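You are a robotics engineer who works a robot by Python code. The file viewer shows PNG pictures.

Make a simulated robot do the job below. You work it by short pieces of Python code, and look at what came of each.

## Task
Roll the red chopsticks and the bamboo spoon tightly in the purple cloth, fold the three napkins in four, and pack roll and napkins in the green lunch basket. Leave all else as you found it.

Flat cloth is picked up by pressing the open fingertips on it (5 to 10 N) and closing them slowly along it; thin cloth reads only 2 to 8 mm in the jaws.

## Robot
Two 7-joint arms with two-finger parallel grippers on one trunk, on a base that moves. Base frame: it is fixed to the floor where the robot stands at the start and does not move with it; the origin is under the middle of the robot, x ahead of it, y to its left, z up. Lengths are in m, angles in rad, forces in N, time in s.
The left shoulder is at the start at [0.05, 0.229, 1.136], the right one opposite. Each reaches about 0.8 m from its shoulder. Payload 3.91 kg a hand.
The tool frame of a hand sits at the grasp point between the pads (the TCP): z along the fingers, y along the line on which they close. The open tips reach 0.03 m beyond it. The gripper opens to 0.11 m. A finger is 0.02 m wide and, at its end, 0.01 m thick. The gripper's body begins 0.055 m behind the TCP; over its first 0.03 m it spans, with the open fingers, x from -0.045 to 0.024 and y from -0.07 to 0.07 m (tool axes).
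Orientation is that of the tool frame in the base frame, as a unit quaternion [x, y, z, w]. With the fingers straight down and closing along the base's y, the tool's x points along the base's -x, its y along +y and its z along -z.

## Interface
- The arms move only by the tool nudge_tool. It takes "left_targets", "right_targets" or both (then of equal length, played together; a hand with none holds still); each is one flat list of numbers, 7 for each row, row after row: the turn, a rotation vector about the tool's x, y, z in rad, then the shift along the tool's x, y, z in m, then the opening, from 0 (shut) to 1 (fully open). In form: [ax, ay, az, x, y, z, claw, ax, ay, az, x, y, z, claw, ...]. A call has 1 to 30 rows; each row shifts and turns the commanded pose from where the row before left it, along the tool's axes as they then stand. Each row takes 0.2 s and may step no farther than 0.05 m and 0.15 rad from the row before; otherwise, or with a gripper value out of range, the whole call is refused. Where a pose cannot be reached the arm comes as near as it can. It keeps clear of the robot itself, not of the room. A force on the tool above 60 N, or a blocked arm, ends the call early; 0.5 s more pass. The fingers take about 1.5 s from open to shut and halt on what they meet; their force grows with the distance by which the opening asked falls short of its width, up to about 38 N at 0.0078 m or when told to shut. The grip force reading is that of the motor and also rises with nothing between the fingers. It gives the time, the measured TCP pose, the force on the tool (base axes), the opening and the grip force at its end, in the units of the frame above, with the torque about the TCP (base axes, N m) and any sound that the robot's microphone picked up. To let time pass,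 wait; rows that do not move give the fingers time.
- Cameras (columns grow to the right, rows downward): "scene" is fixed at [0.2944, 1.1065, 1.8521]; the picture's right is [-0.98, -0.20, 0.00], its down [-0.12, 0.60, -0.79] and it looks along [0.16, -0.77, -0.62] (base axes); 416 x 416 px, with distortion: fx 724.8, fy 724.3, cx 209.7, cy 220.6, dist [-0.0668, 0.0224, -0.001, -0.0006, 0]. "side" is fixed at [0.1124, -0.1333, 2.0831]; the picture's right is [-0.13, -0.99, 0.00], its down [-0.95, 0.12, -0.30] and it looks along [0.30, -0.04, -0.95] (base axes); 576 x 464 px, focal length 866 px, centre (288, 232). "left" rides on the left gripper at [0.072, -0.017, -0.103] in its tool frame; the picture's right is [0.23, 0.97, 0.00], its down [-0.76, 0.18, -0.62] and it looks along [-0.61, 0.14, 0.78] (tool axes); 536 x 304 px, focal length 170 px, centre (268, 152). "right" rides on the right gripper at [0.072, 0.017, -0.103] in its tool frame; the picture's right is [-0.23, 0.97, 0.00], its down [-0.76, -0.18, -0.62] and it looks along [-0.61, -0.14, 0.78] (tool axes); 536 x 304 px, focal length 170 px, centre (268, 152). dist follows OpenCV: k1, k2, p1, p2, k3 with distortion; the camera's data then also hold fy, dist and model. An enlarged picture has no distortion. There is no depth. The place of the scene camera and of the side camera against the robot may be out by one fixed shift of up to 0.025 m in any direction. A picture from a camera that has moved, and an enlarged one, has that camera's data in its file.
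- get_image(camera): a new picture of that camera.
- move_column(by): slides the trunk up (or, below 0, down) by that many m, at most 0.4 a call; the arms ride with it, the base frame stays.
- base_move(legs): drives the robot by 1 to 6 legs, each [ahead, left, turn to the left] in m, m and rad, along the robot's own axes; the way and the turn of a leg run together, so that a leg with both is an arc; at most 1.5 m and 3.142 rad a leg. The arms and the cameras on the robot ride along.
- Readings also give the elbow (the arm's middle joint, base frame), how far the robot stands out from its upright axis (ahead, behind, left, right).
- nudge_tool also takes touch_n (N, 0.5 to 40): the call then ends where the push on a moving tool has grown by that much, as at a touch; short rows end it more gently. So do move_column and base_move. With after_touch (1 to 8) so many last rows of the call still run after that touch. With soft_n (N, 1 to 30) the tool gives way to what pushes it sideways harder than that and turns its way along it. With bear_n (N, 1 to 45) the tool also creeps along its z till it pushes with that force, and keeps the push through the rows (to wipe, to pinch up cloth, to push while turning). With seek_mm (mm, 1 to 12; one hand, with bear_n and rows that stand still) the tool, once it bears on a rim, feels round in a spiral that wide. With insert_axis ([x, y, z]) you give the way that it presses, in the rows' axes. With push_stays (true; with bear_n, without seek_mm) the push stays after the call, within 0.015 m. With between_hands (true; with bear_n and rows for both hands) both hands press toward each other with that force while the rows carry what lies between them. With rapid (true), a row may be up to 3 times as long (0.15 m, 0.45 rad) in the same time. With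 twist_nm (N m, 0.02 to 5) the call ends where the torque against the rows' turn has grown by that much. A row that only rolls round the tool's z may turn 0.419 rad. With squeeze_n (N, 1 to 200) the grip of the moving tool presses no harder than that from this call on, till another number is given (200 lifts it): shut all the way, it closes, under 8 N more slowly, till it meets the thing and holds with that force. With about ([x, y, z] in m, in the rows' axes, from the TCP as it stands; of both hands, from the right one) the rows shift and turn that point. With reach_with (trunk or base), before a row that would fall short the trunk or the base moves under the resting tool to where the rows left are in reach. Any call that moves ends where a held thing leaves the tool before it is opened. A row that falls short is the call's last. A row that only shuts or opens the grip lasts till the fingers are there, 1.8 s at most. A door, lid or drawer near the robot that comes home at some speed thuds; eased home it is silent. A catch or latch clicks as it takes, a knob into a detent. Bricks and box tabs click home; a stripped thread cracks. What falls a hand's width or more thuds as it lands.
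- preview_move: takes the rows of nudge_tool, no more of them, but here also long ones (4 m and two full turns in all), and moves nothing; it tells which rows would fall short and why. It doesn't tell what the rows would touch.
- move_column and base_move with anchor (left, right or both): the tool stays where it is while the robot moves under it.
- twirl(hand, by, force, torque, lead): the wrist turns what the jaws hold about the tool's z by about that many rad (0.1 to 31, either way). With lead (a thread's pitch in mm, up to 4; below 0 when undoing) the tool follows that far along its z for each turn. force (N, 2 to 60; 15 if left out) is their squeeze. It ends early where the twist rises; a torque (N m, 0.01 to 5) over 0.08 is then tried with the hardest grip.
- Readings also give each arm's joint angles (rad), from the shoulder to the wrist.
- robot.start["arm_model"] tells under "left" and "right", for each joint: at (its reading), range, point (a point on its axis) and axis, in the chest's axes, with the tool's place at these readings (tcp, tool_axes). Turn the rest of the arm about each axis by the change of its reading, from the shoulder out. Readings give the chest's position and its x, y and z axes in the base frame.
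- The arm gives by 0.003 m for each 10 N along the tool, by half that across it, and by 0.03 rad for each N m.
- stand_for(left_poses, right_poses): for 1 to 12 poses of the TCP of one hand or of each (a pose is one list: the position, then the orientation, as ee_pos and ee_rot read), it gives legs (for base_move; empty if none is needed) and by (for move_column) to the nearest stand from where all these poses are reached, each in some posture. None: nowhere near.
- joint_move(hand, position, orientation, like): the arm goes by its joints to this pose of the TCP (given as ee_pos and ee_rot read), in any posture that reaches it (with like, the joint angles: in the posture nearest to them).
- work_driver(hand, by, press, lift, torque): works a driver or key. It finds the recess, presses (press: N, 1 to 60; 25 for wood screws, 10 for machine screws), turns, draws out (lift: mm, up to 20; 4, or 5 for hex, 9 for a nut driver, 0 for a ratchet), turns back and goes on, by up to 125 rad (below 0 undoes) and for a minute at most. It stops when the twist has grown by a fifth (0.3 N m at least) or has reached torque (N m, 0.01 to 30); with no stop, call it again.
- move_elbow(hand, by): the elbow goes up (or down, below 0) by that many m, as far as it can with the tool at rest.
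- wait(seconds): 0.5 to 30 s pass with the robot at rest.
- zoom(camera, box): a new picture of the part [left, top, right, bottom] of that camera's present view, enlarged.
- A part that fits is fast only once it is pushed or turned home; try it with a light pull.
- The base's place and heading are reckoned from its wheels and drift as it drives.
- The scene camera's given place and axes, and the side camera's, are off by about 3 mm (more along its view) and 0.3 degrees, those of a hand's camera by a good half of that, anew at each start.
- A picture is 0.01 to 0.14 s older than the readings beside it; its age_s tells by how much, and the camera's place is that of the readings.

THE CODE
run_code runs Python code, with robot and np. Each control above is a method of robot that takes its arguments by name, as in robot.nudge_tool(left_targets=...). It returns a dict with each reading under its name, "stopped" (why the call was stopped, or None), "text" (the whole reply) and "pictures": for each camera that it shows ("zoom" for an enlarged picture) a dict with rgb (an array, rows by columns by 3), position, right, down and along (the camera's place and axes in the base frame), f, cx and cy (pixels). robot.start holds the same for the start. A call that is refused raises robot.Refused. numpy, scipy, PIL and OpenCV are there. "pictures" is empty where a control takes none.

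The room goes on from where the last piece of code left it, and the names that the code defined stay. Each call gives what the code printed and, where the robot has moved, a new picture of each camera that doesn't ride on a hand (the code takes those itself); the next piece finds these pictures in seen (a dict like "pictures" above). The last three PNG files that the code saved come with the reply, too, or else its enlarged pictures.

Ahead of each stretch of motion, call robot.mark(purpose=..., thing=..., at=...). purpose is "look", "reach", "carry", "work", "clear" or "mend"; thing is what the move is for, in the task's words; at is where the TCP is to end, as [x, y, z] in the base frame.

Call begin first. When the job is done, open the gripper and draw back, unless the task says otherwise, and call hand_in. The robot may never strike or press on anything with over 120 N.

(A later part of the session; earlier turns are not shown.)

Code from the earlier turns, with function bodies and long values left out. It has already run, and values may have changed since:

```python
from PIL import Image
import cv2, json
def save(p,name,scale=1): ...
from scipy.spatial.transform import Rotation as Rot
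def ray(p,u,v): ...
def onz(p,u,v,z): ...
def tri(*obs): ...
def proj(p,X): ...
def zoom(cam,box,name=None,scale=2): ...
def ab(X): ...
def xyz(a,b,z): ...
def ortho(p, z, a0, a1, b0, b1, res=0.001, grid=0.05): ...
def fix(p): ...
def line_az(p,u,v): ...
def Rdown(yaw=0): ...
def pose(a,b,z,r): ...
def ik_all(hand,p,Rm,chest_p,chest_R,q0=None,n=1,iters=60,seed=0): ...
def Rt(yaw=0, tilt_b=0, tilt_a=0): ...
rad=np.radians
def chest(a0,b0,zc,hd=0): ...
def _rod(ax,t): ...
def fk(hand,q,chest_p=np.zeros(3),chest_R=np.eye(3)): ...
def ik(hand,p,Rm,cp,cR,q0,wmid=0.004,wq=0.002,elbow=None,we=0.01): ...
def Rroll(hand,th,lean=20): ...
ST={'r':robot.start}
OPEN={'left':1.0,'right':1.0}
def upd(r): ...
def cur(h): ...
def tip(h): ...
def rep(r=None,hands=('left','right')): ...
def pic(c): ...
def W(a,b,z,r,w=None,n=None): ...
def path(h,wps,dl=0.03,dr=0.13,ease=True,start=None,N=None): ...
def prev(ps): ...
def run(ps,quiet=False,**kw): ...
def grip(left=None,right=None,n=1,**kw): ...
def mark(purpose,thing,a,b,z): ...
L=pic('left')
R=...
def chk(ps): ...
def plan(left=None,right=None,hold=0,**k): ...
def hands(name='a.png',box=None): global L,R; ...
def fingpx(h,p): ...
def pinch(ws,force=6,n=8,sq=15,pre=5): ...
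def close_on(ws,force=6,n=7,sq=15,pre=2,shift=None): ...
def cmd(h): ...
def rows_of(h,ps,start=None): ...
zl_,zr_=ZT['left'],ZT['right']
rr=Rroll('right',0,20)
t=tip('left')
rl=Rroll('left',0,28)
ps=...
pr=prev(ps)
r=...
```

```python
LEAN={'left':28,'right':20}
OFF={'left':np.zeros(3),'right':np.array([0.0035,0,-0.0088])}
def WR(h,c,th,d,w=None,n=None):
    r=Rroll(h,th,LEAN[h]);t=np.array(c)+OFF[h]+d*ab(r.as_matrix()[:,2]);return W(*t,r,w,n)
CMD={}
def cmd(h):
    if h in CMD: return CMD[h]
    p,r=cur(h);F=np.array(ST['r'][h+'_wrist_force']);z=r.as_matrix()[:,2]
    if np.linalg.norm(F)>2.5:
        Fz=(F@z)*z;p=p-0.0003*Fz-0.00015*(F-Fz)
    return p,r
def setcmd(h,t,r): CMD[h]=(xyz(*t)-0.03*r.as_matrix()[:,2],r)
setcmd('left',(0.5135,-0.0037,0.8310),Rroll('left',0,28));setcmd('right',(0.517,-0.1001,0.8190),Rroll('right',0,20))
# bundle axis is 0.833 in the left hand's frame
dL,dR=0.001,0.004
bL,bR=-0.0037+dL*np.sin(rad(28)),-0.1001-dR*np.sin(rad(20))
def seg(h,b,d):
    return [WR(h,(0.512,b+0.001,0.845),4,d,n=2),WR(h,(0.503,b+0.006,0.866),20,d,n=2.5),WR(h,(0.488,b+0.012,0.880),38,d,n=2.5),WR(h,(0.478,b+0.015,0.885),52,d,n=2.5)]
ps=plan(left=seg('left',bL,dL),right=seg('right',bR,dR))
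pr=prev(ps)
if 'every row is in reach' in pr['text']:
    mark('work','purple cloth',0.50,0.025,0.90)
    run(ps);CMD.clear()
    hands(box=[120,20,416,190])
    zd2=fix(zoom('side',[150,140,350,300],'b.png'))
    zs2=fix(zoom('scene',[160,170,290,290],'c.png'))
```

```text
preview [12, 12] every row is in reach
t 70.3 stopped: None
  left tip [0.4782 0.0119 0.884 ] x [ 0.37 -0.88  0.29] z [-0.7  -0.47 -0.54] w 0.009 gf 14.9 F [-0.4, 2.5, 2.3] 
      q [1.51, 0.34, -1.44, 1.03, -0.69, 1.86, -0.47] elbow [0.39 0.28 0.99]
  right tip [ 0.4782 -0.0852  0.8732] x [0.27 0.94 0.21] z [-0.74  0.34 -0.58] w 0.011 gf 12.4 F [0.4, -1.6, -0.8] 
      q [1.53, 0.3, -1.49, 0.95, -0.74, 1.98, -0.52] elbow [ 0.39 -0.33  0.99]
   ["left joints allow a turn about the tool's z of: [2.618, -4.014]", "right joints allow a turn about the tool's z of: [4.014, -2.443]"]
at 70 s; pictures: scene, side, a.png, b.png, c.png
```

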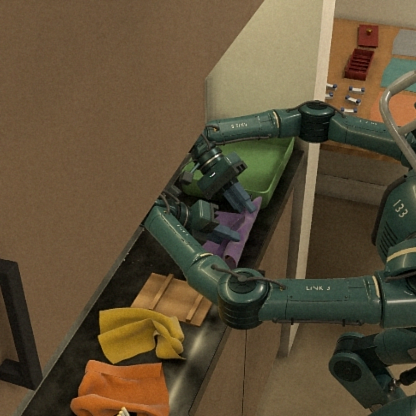

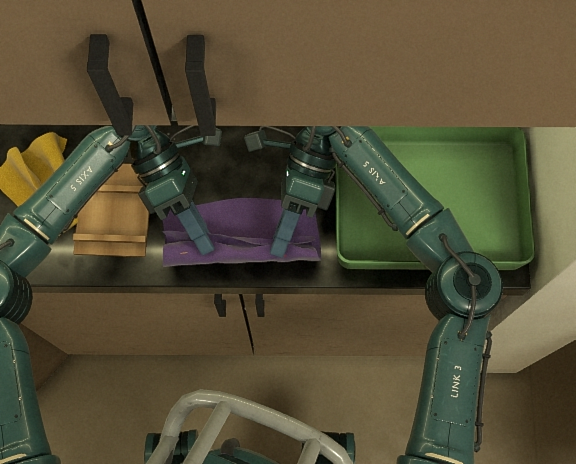

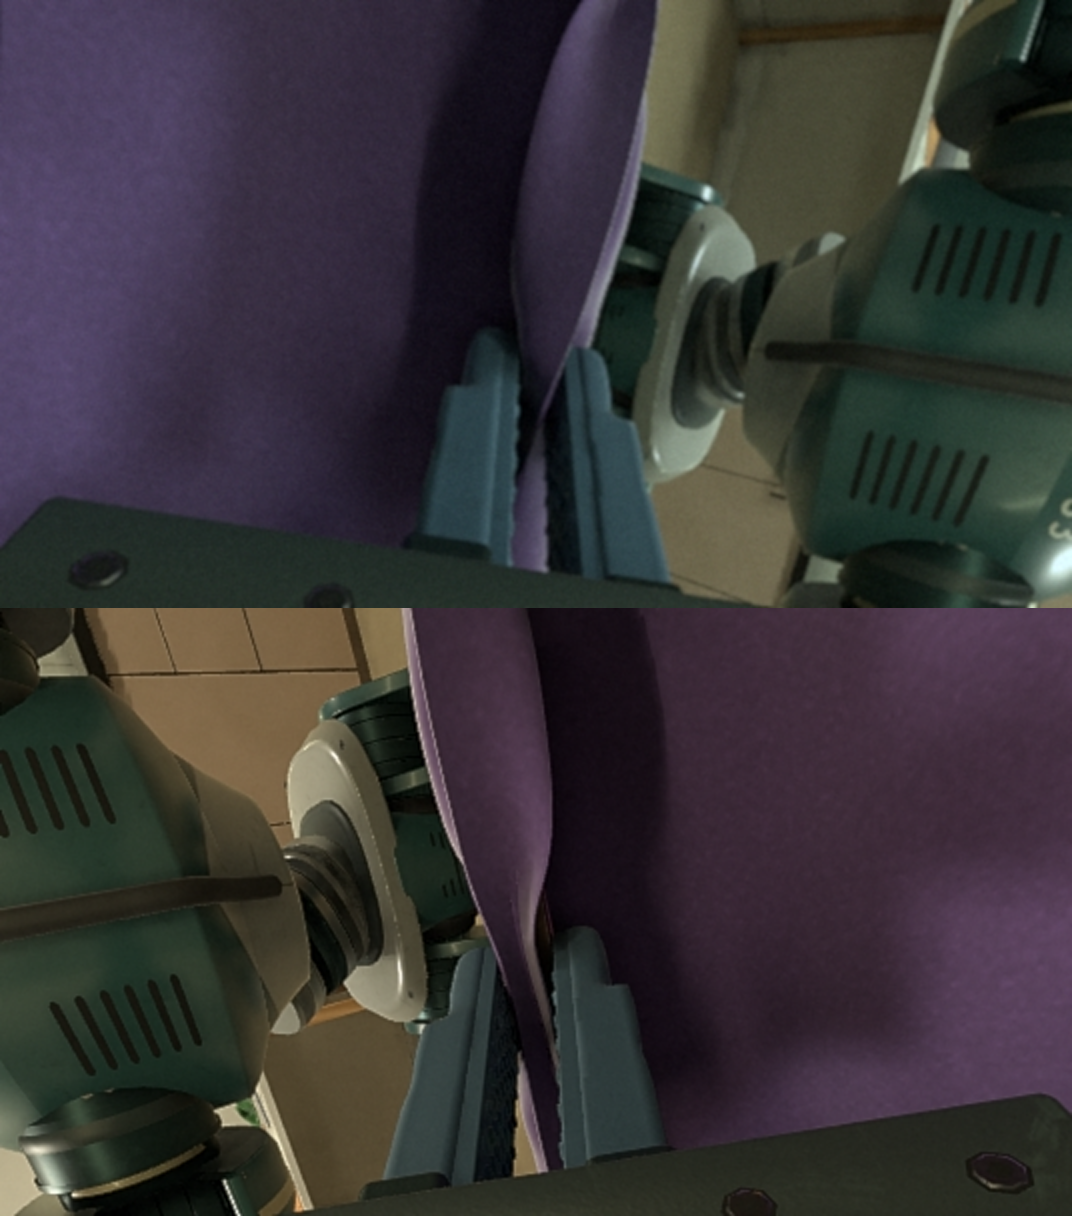

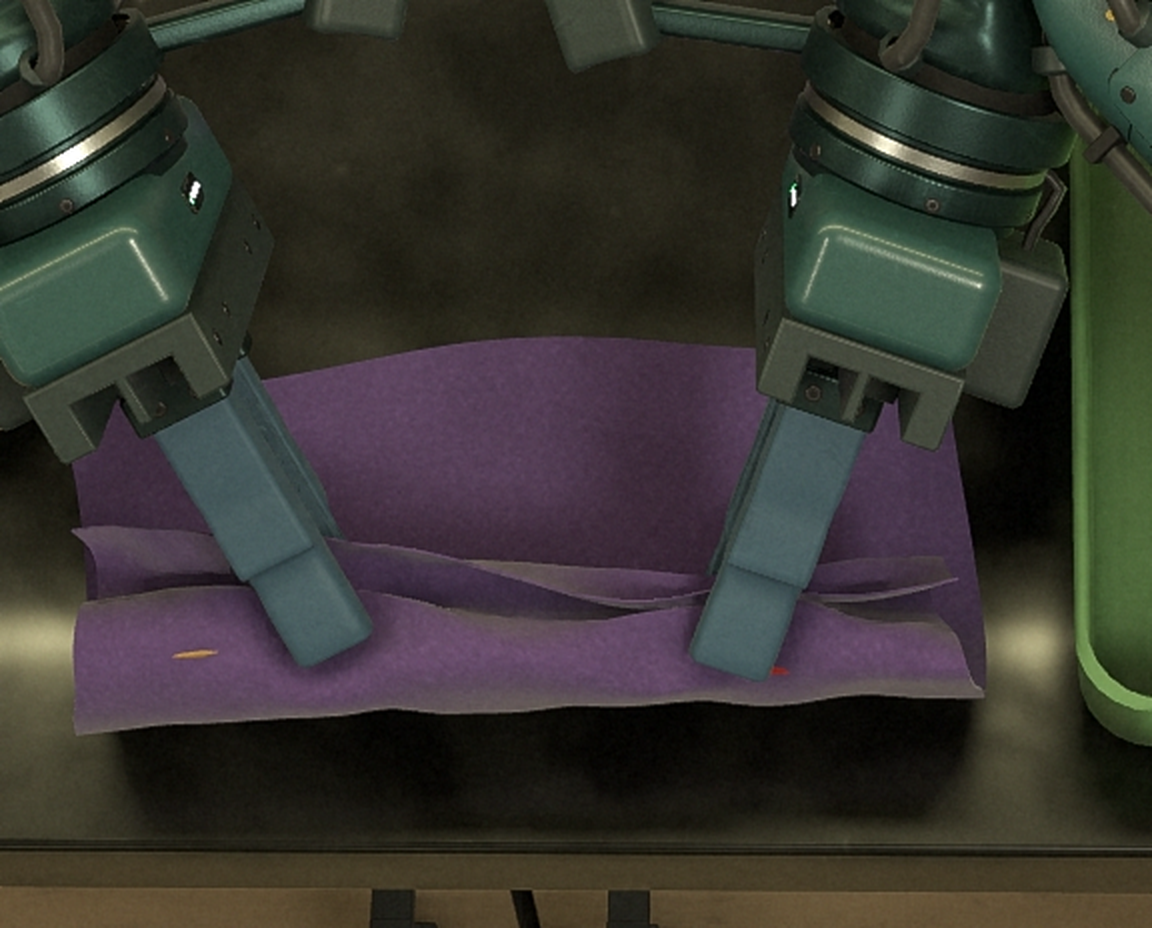

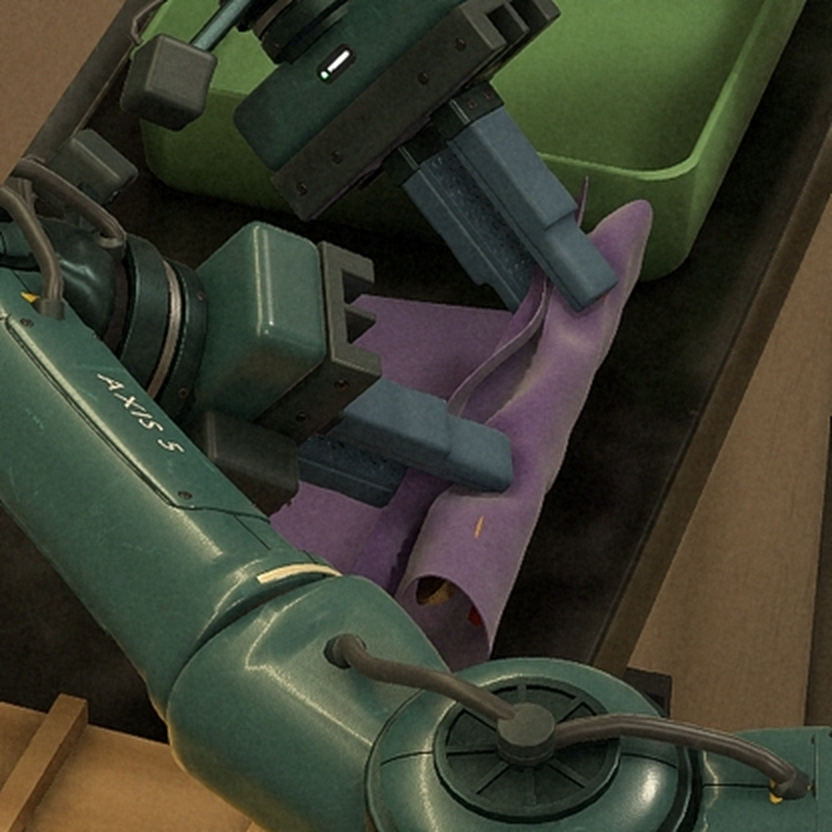

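```python
tl=tip('left');C=np.array([tl[0],0,tl[2]])-0.002*np.array([-np.sin(rad(52)),0,-np.cos(rad(52))])*0.88
print('centre',C)
BH={'left':0.012,'right':-0.087}
def cc(h,c=None):
    c=C if c is None else c
    return (c[0],BH[h],c[2])
def back(h,th0,d0,th1=-60,d1=0.012,w=0.046):
    return [WR(h,cc(h),th0,d0,0.03,n=2),WR(h,cc(h),th0-8,d0-0.003,w,n=1.5),WR(h,cc(h),10,-0.002,w,n=4.5),WR(h,cc(h),-30,0.004,w,n=5.3),WR(h,cc(h),th1,d1,w-0.008,n=4)]
ps=plan(right=back('right',52,0.003))
pr=prev(ps)
```

```text
centre [0.47954587 0.         0.8850529 ]
preview [19] every row is in reach
at 70 s; pictures: scene, side
```

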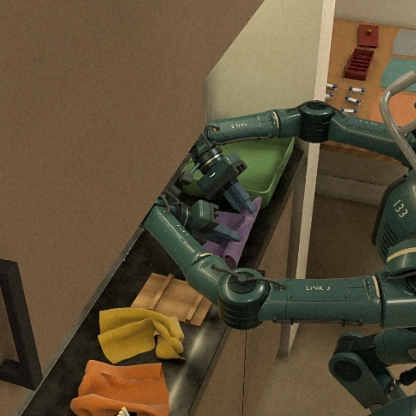

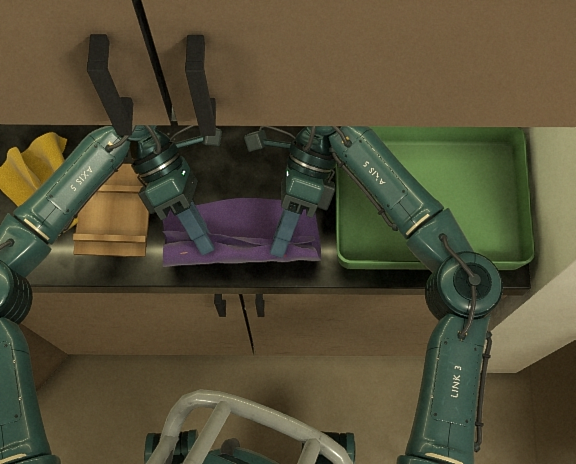

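```python
mark('work','purple cloth',0.465,-0.093,0.885)
run(ps)
def looks(sb=[150,140,350,300],cb=[160,170,290,290],hb=[120,20,416,190]):
    global zd2,zs2
    hands(box=hb)
    zd2=fix(zoom('side',sb,'b.png'));zs2=fix(zoom('scene',cb,'c.png'))
looks()
```

```text
t 74.4 stopped: None
  right tip [ 0.4923 -0.0825  0.8711] x [-0.3   0.94  0.18] z [ 0.81  0.35 -0.47] w 0.0387 gf 0.0 F [-0.2, 0.4, 0.3] 
      q [1.6, 0.76, -1.73, 2.44, -2.76, 1.27, 0.16] elbow [ 0.33 -0.46  1.01]
   ["right joints allow a turn about the tool's z of: [3.491, -4.014]"]
at 75 s; pictures: scene, side, a.png, b.png, c.png
```

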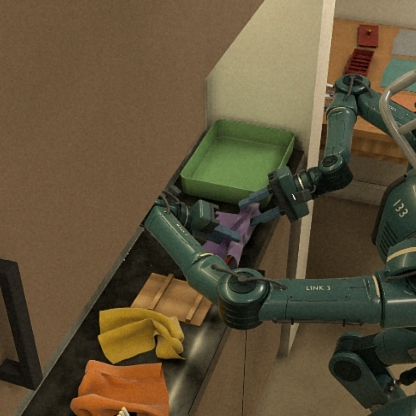

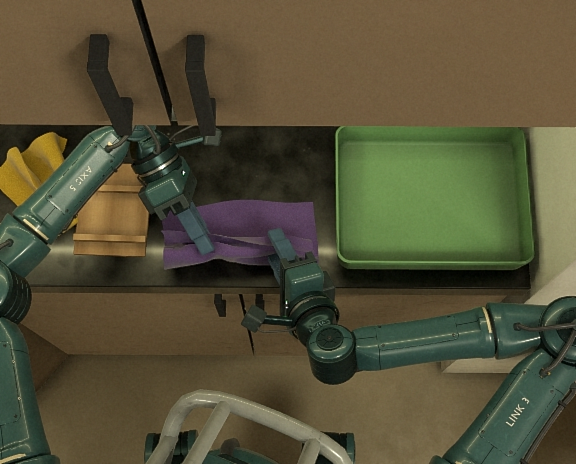

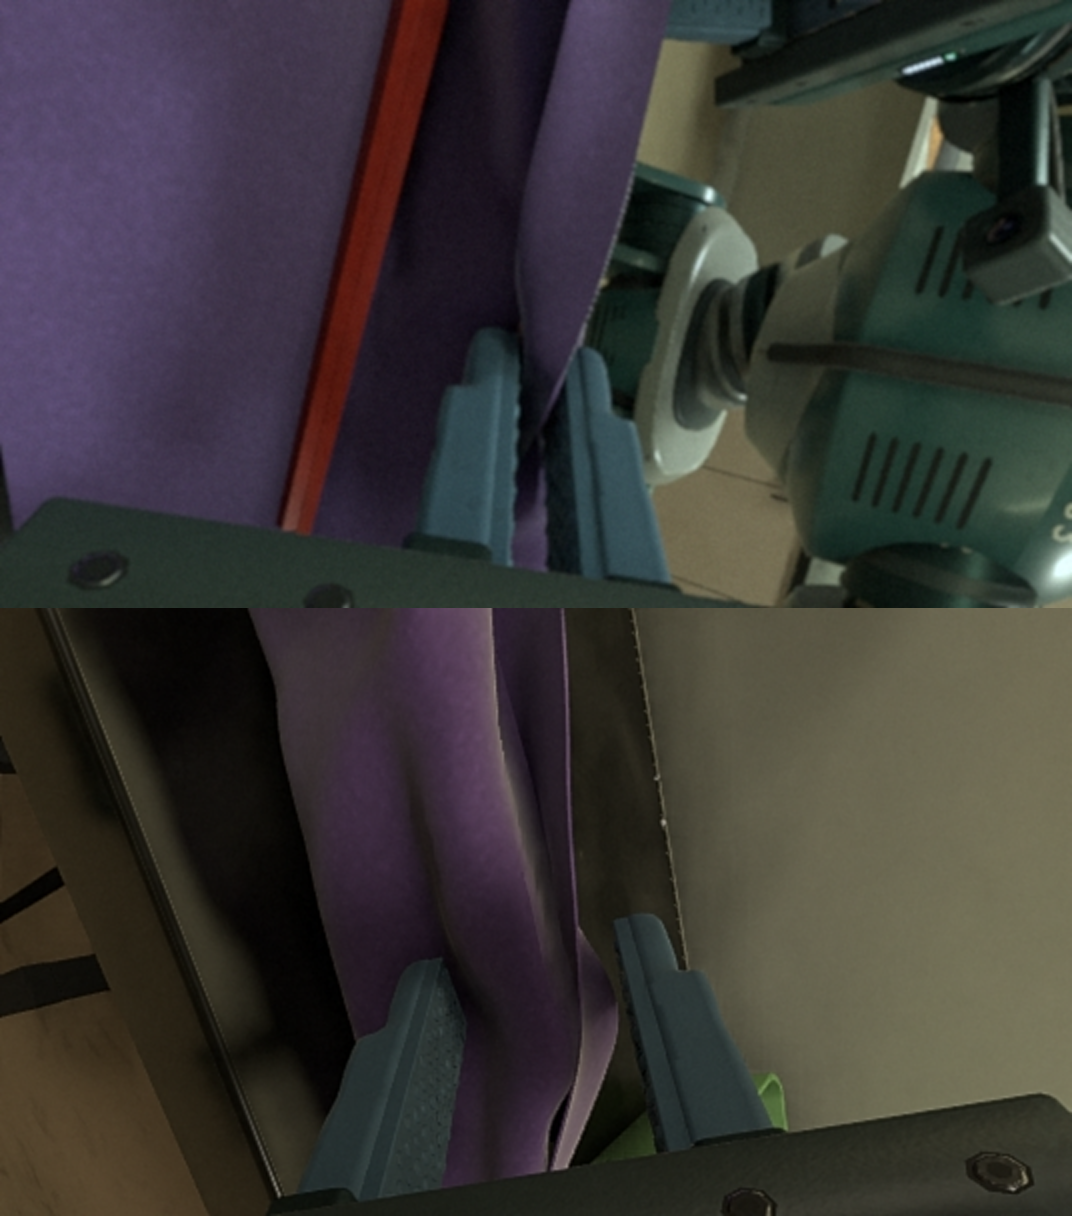

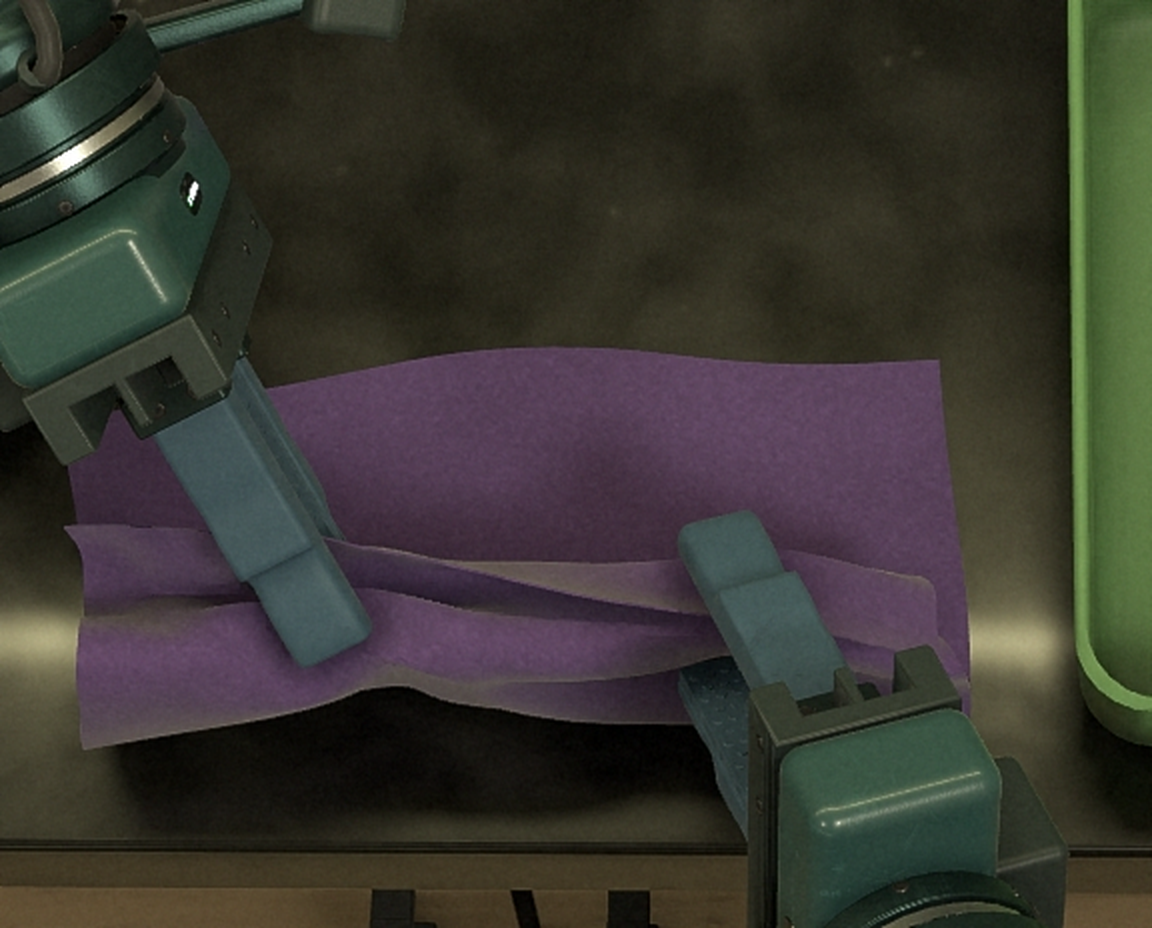

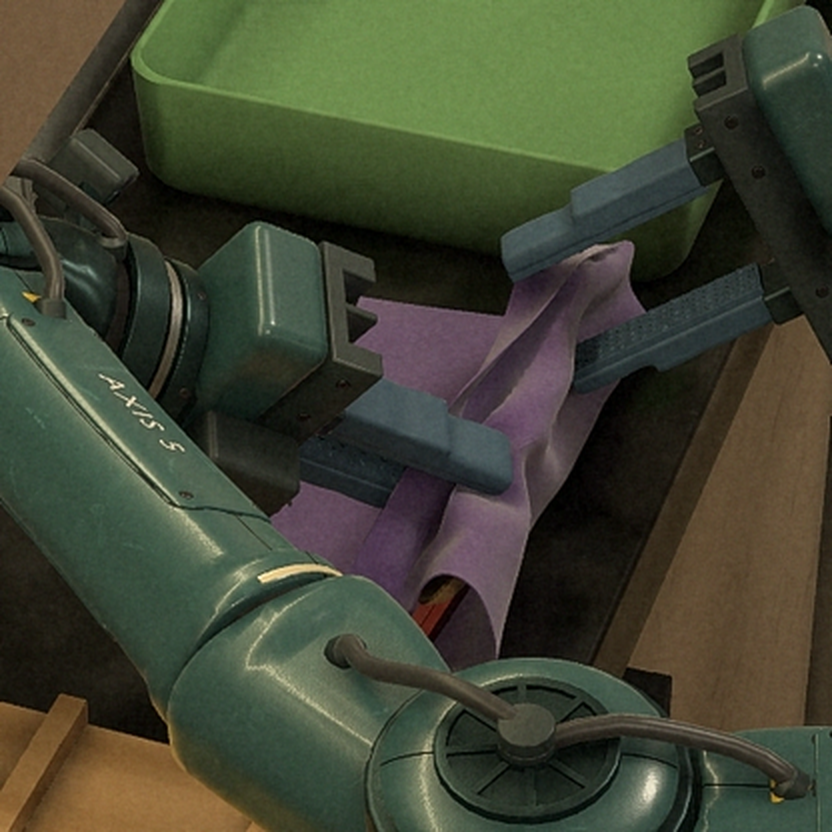

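```python
Lf=pic('left');Rf=pic('right')
Image.fromarray(np.vstack([cv2.resize(p['rgb'],None,fx=2,fy=2,interpolation=cv2.INTER_CUBIC) for p in(Lf,Rf)])).save('a.png')
zl=zoom('left',[130,0,330,200],'b.png')
zs3=fix(zoom('scene',[205,230,255,280],'c.png'))
for z in (0.830,0.835):print([ab(onz(L,u/2,v/2,z)).round(4) for u,v in [(420,5),(355,260),(297,525)]])
print('tail edge',[ab(onz(zd2,u/2,v/2,0.826)).round(4)[:2] for u,v in [(270,388),(550,347),(940,360),(970,700)]])
print('scene chop',ab(onz(zs2,428/2,630/2,0.831)).round(4))
```

```text
[array([ 0.4828, -0.0742,  0.83  ]), array([ 0.4916, -0.0069,  0.83  ]), array([0.4981, 0.0672, 0.83  ])]
[array([ 0.4875, -0.071 ,  0.835 ]), array([ 0.496 , -0.0062,  0.835 ]), array([0.5022, 0.0651, 0.835 ])]
tail edge [array([0.5627, 0.0372]), array([ 0.5743, -0.0377]), array([ 0.5706, -0.1425]), array([ 0.4759, -0.1495])]
scene chop [0.4892 0.0296 0.831 ]
at 75 s; pictures: a.png, b.png, c.png
```

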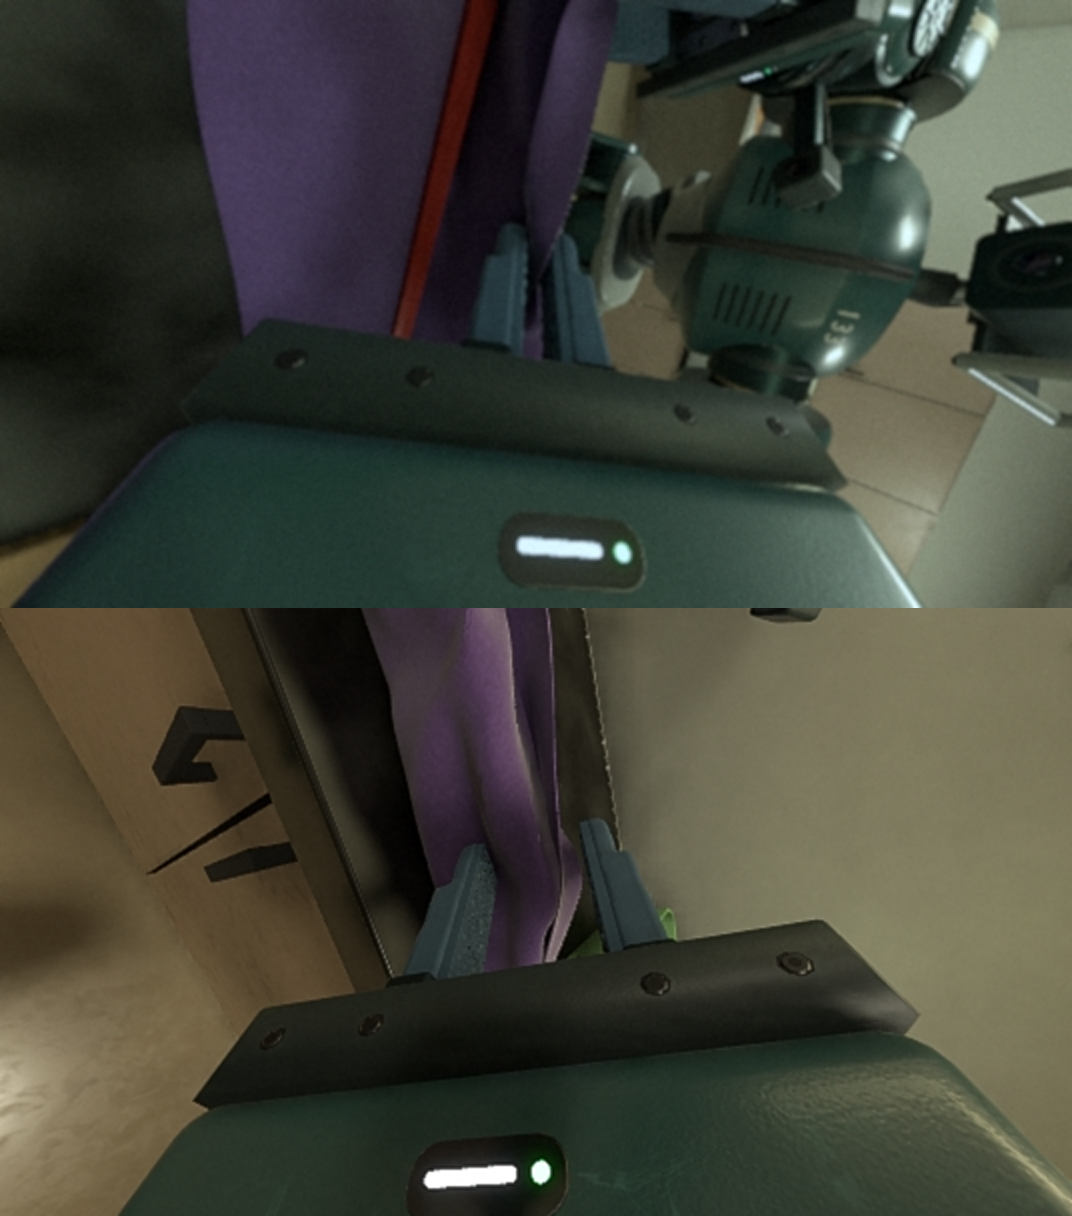

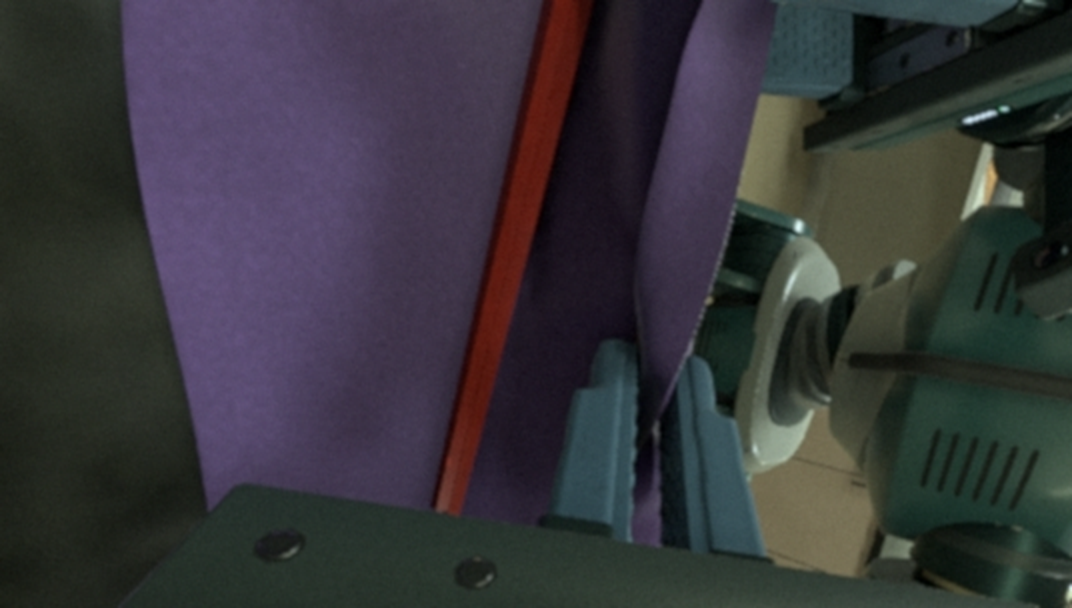

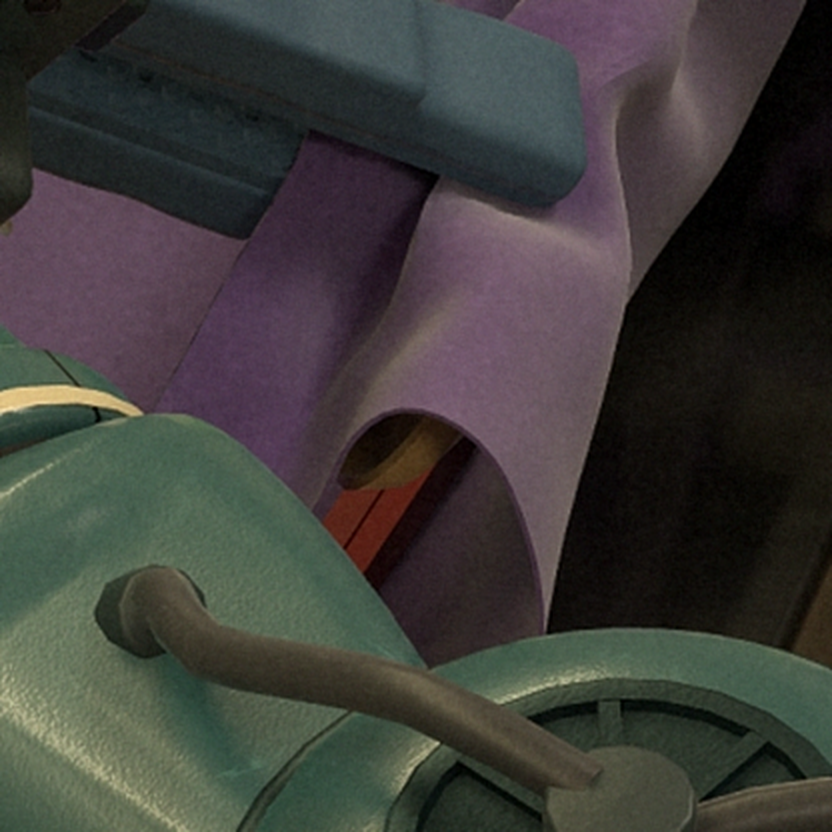

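```python
rr=Rroll('right',0,20)
ps=plan(right=[WR('right',cc('right'),-56,-0.026,0.038,n=3),W(0.448,-0.09,0.912,Rroll('right',-35,20),0.034,n=4),W(0.474,-0.082,0.915,Rroll('right',-8,20),0.03,n=4),W(0.487,-0.052,0.885,rr,0.03,n=4),W(0.488,-0.046,0.852,rr,0.03,n=3)],
        left=[WR('left',(0.479,0.012,0.884),46,0.002,n=3),WR('left',(0.468,0.012,0.873),18,0.002,n=4),WR('left',(0.448,0.012,0.863),-10,0.002,n=4),WR('left',(0.430,0.012,0.856),-25,0.002,n=4),WR('left',(0.428,0.012,0.855),-25,0.002,n=3)])
pr=prev(ps)
if 'every row is in reach' in pr['text']:
    mark('mend','red chopsticks',0.488,-0.056,0.88)
    run(ps)
    looks(sb=[150,160,350,320])
```

```text
preview [20, 20] right hand would fall short: row 3, 4 (row 3: joint 4 at its end (1 is at the shoulder); short by 0.004 m and 0.0 rad; another posture of the arm reaches the last pose; with reach_with the robot looks for a place from which the rows are in reach)
at 75 s; pictures: scene, side
```

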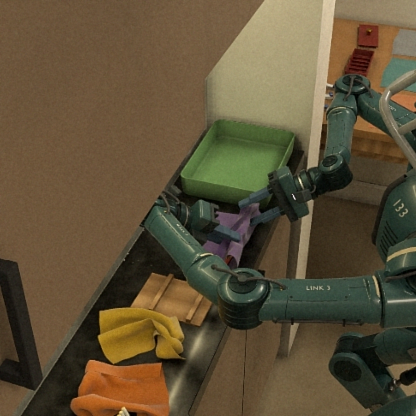

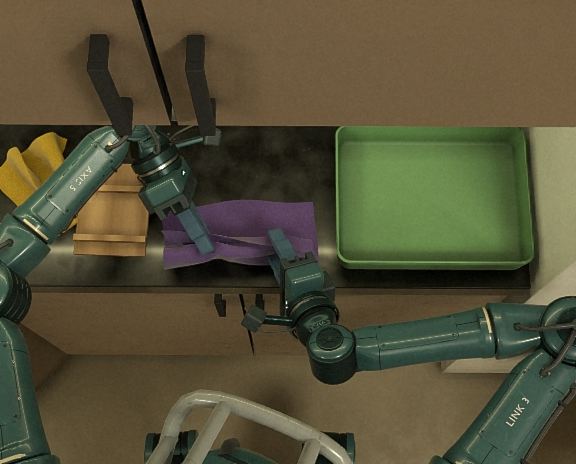

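```python
ps=plan(right=[WR('right',cc('right'),-44,-0.018,0.042,n=3),W(0.465,-0.093,0.912,Rroll('right',-22,20),0.04,n=3.5),W(0.480,-0.084,0.917,Rroll('right',-5,20),0.03,n=3.5),W(0.487,-0.052,0.885,rr,0.03,n=5),W(0.488,-0.046,0.852,rr,0.03,n=3)],
        left=[WR('left',(0.4795,0.012,0.885),49,0.002,n=3),WR('left',(0.474,0.012,0.875),25,0.002,n=3.5),WR('left',(0.455,0.012,0.864),0,0.002,n=3.5),WR('left',(0.431,0.012,0.856),-24,0.002,n=5),WR('left',(0.428,0.012,0.855),-25,0.002,n=3)])
pr=prev(ps)
if 'every row is in reach' in pr['text']:
    mark('mend','red chopsticks',0.488,-0.056,0.88)
    run(ps)
    looks(sb=[150,160,350,320])
```

```text
preview [20, 20] every row is in reach
t 79.1 stopped: None
  left tip [0.4285 0.0105 0.8539] x [-0.19 -0.88  0.43] z [ 0.37 -0.47 -0.8 ] w 0.009 gf 14.3 F [0.2, -0.6, -0.9] 
      q [1.66, 0.82, -1.56, 2.34, -1.88, 1.07, -0.05] elbow [0.31 0.41 1.03]
  right tip [ 0.488  -0.0461  0.8518] x [-0.    0.94  0.34] z [ 0.    0.34 -0.94] w 0.0297 gf 0.1 F [0.4, 0.0, -0.2] 
      q [1.69, 0.52, -1.55, 1.74, -1.34, 1.3, -0.36] elbow [ 0.37 -0.4   1.04]
   ["left joints allow a turn about the tool's z of: [3.491, -3.142]", "right joints allow a turn about the tool's z of: [4.014, -2.618]"]
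at 80 s; pictures: scene, side, a.png, b.png, c.png
```

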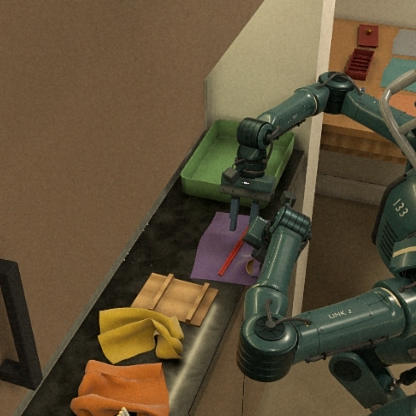

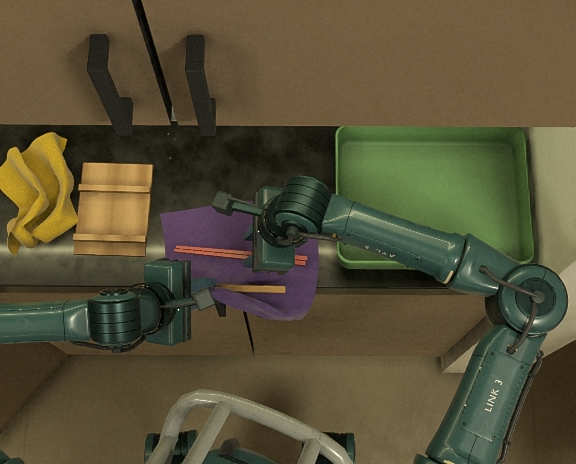

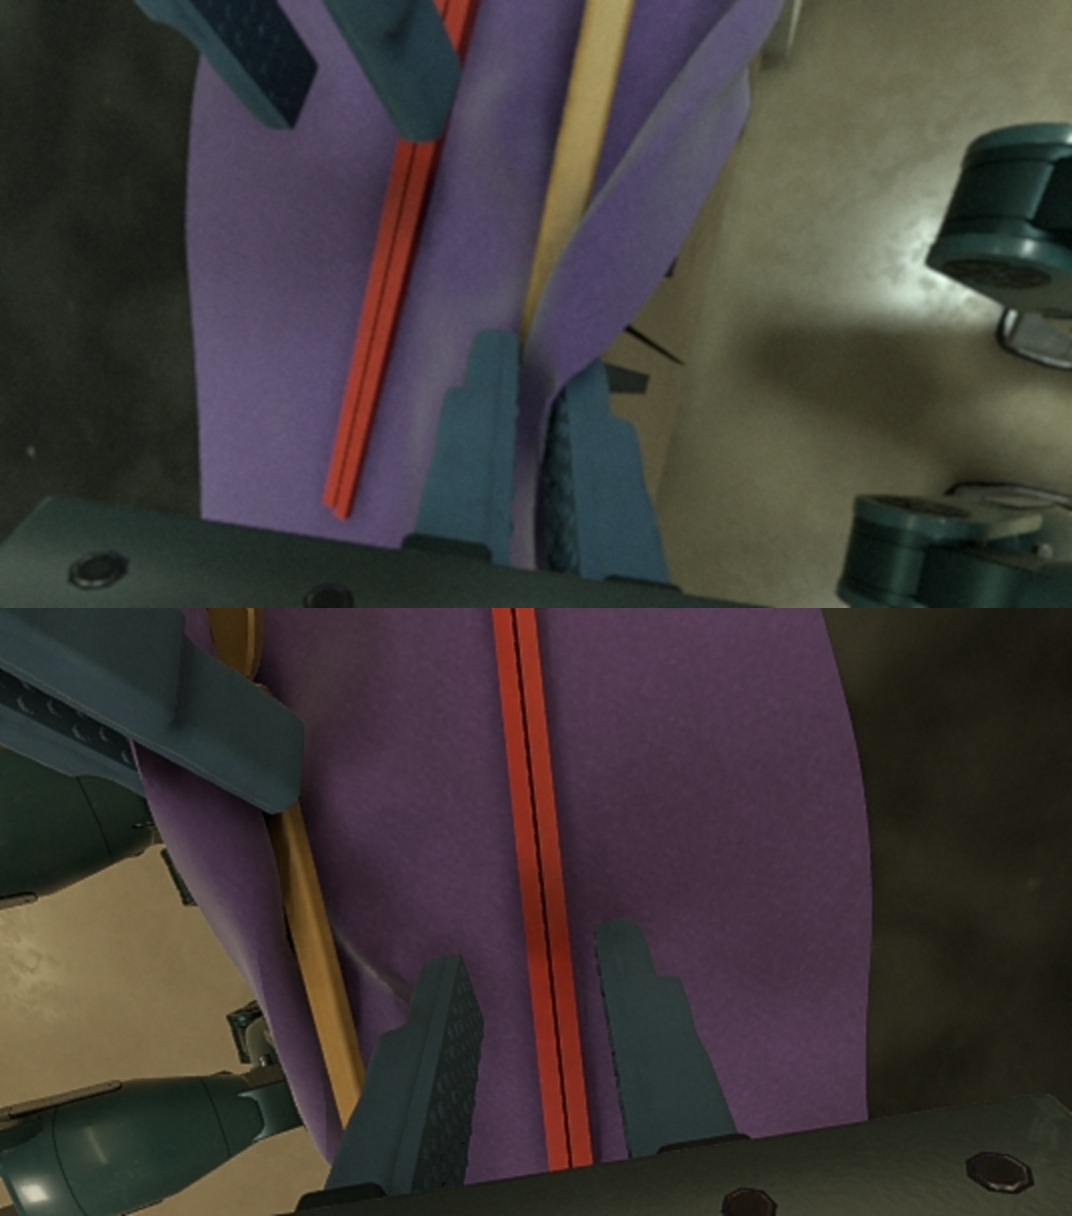

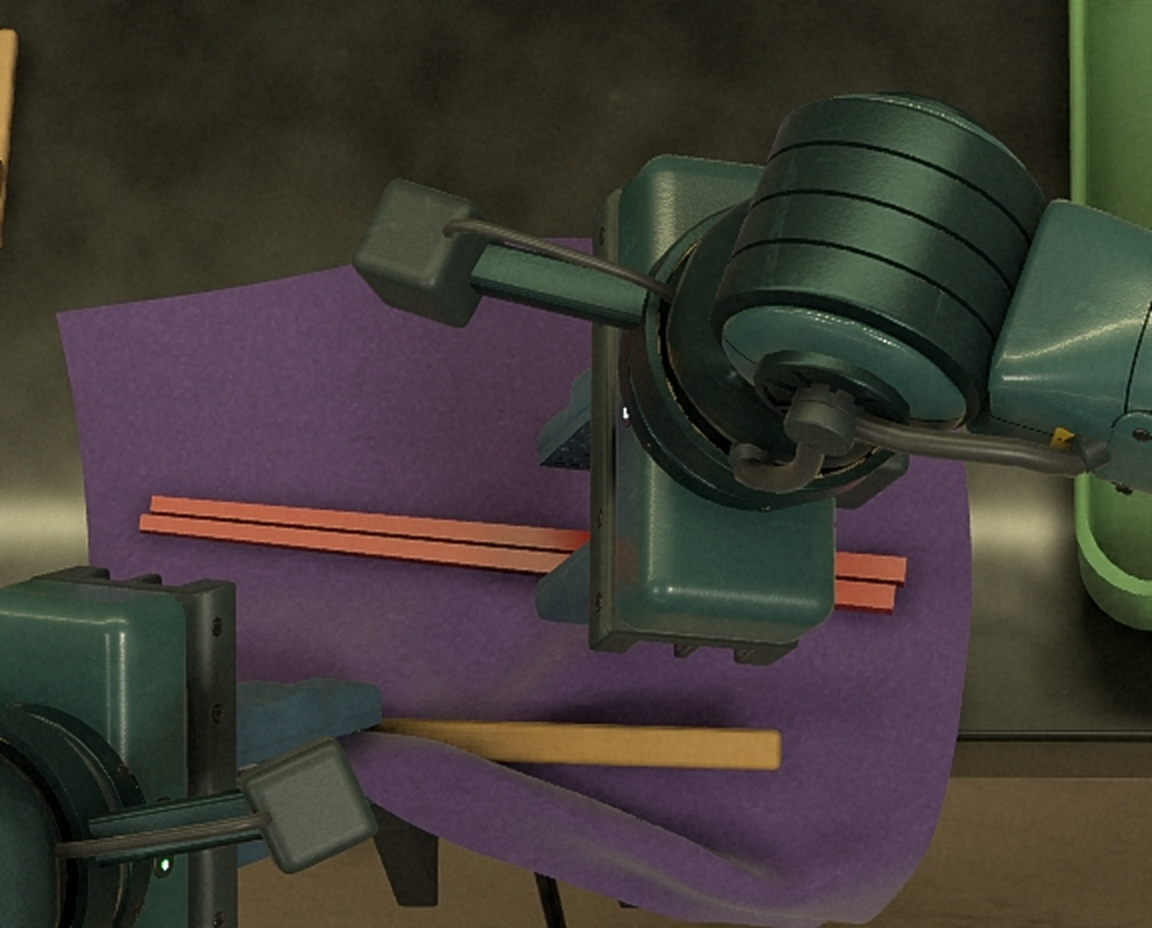

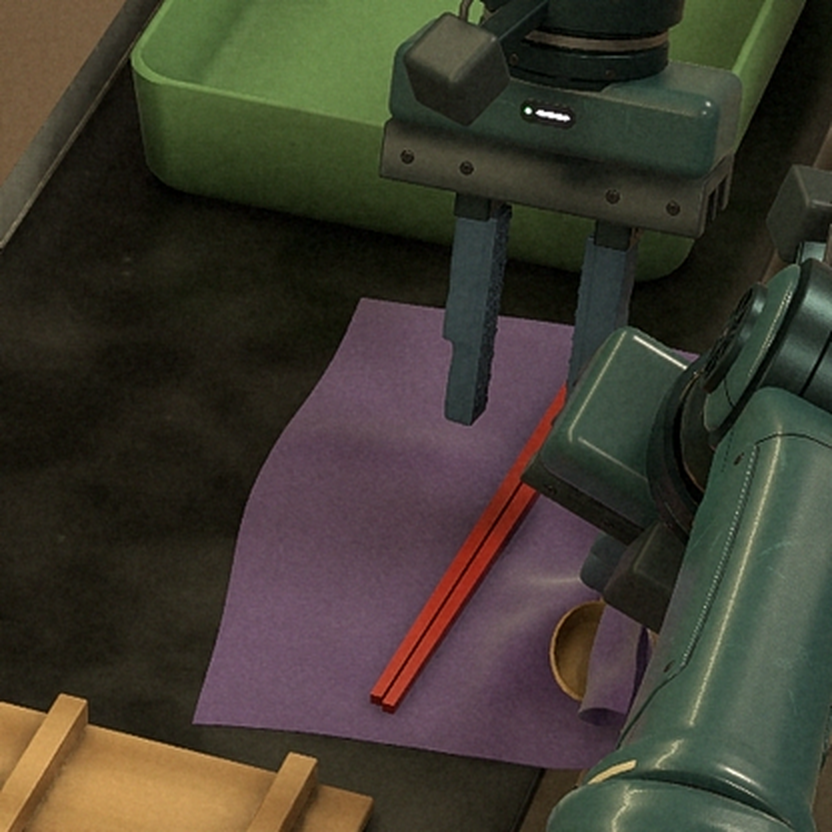

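```python
pc=[ab(onz(R,u/2,(v-608)/2,zr_+0.005)).round(4) for u,v in [(514,612),(548,950),(571,1165)]];print(pc)
print([ab(onz(zd2,u/2,v/2,0.831)).round(4) for u,v in [(146,513),(900,583)]])
ac=np.interp(-0.046,[p[1] for p in pc][::-1],[p[0] for p in pc][::-1]);print(ac)
ry=Rot.from_rotvec([0,0,-0.10])*Rroll('right',0,20)
mark('mend','purple cloth',ac+0.10,-0.056,zr_+0.032)
run(plan(right=[W(ac,-0.046,zr_+0.018,ry,0.024),W(ac,-0.046,zr_+0.005,ry,0.022)],dl=0.012))
r=upd(robot.nudge_tool(right_targets=[0,0,0,0,0,0,0.022/0.11]*4,bear_n=4));rep(r,('right',))
hands(box=[120,20,416,190])
```

```text
[array([0.4983, 0.0402, 0.8225]), array([ 0.4893, -0.0426,  0.8225]), array([ 0.4821, -0.1123,  0.8225])]
[array([0.4942, 0.0672, 0.831 ]), array([ 0.4751, -0.131 ,  0.831 ])]
0.4889487804878049
t 81.0 stopped: None
  right tip [ 0.4897 -0.0464  0.8226] x [0.1  0.93 0.34] z [ 0.03  0.34 -0.94] w 0.0227 gf 0.0 F [0.3, 0.0, 0.2] 
      q [1.64, 0.53, -1.59, 1.77, -1.42, 1.24, -0.24] elbow [ 0.37 -0.4   1.03]
   ["right joints allow a turn about the tool's z of: [3.316, -2.618]"]
t 82.0 stopped: None
  right tip [ 0.4895 -0.0456  0.8205] x [0.1  0.93 0.34] z [ 0.03  0.34 -0.94] w 0.0229 gf 0.3 F [0.2, -0.6, 3.7] 
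      q [1.64, 0.53, -1.59, 1.77, -1.43, 1.23, -0.24] elbow [ 0.37 -0.4   1.03]
   ["right joints allow a turn about the tool's z of: [3.316, -2.618]"]
at 82 s; pictures: scene, side, a.png
```

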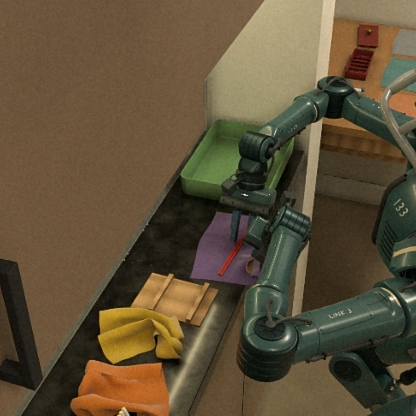

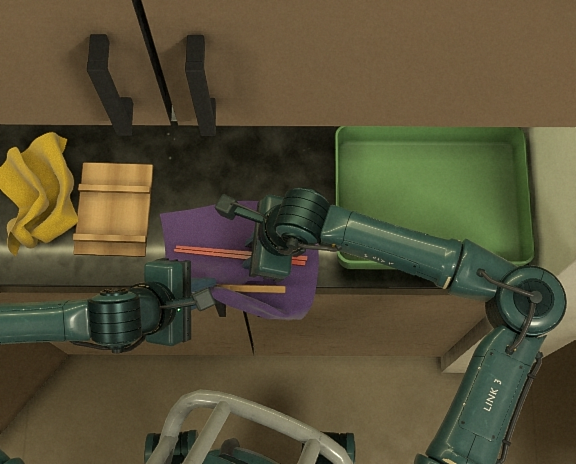

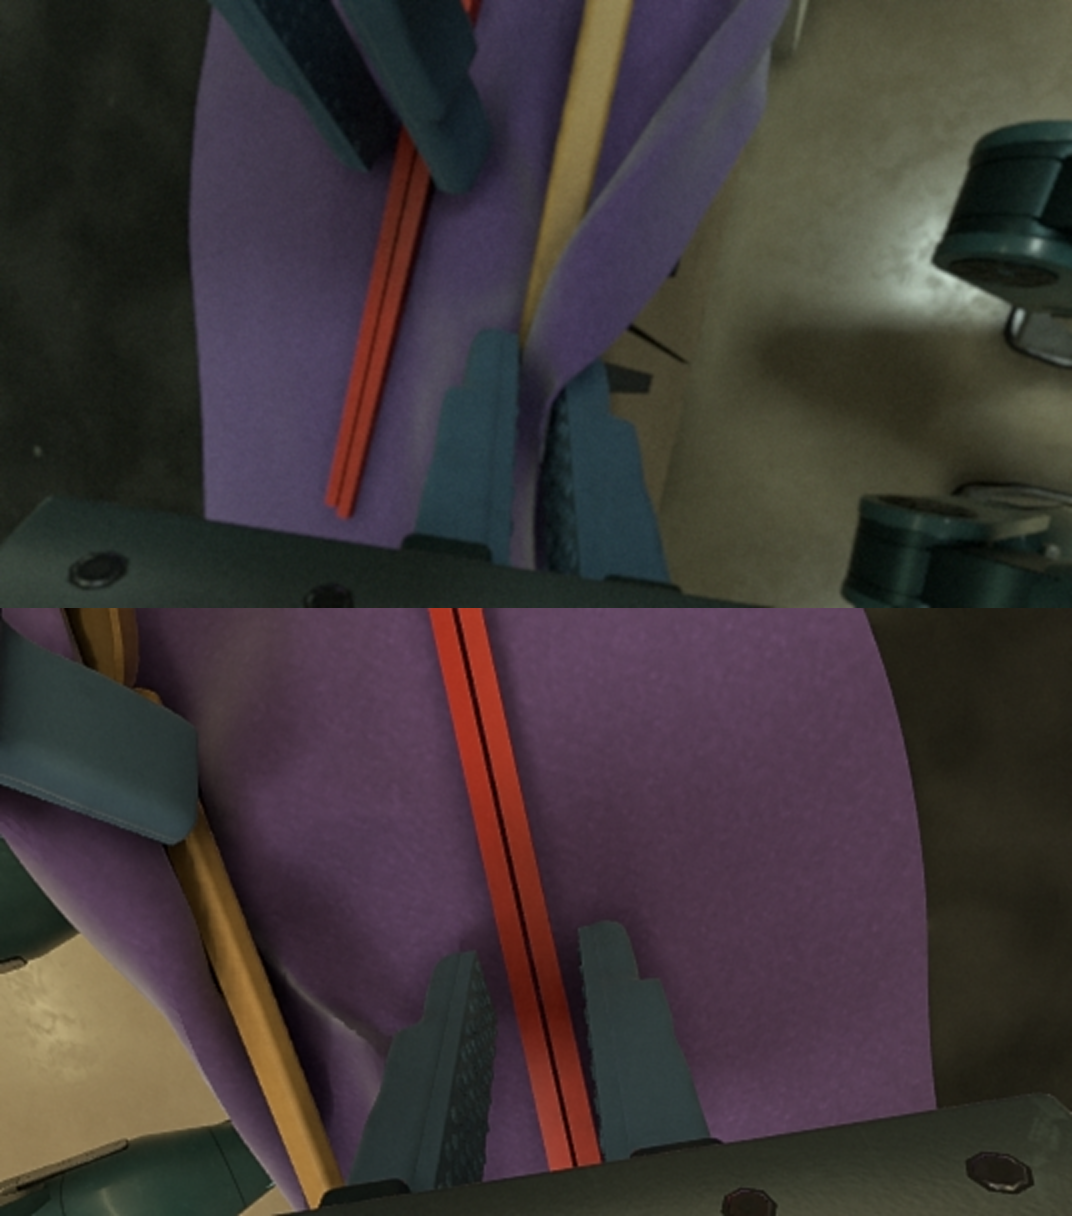

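```python
t=tip('right');tl=tip('left')
setcmd('right',(t[0],t[1],t[2]-0.0011),cur('right')[1])
ps=plan(right=[W(t[0]+0.10,t[1]-0.003,t[2]-0.0013,ry,0.022,n=10)],left=[W(tl[0]+0.097,tl[1]-0.003,0.848,Rroll('left',-20,28),n=10)])
pr=prev(ps)
if 'every row is in reach' in pr['text']:
    run(ps);CMD.clear()
    looks(sb=[150,130,350,290])
```

```text
preview [12, 12] every row is in reach
t 84.9 stopped: None
  left tip [0.525  0.0071 0.8479] x [-0.16 -0.88  0.45] z [ 0.31 -0.48 -0.82] w 0.009 gf 14.3 F [0.0, -0.7, -1.0] 
      q [1.63, 0.71, -1.57, 1.92, -1.66, 1.01, -0.4] elbow [0.33 0.39 1.02]
  right tip [ 0.5897 -0.0477  0.8207] x [0.1  0.93 0.34] z [ 0.03  0.34 -0.94] w 0.0227 gf 0.0 F [-1.0, -0.1, 4.5] 
      q [1.61, 0.37, -1.56, 1.29, -1.36, 1.3, -0.56] elbow [ 0.39 -0.35  1.02]
   ["left joints allow a turn about the tool's z of: [2.443, -3.316]", "right joints allow a turn about the tool's z of: [3.665, -2.443]"]
at 85 s; pictures: scene, side, a.png, b.png, c.png
```

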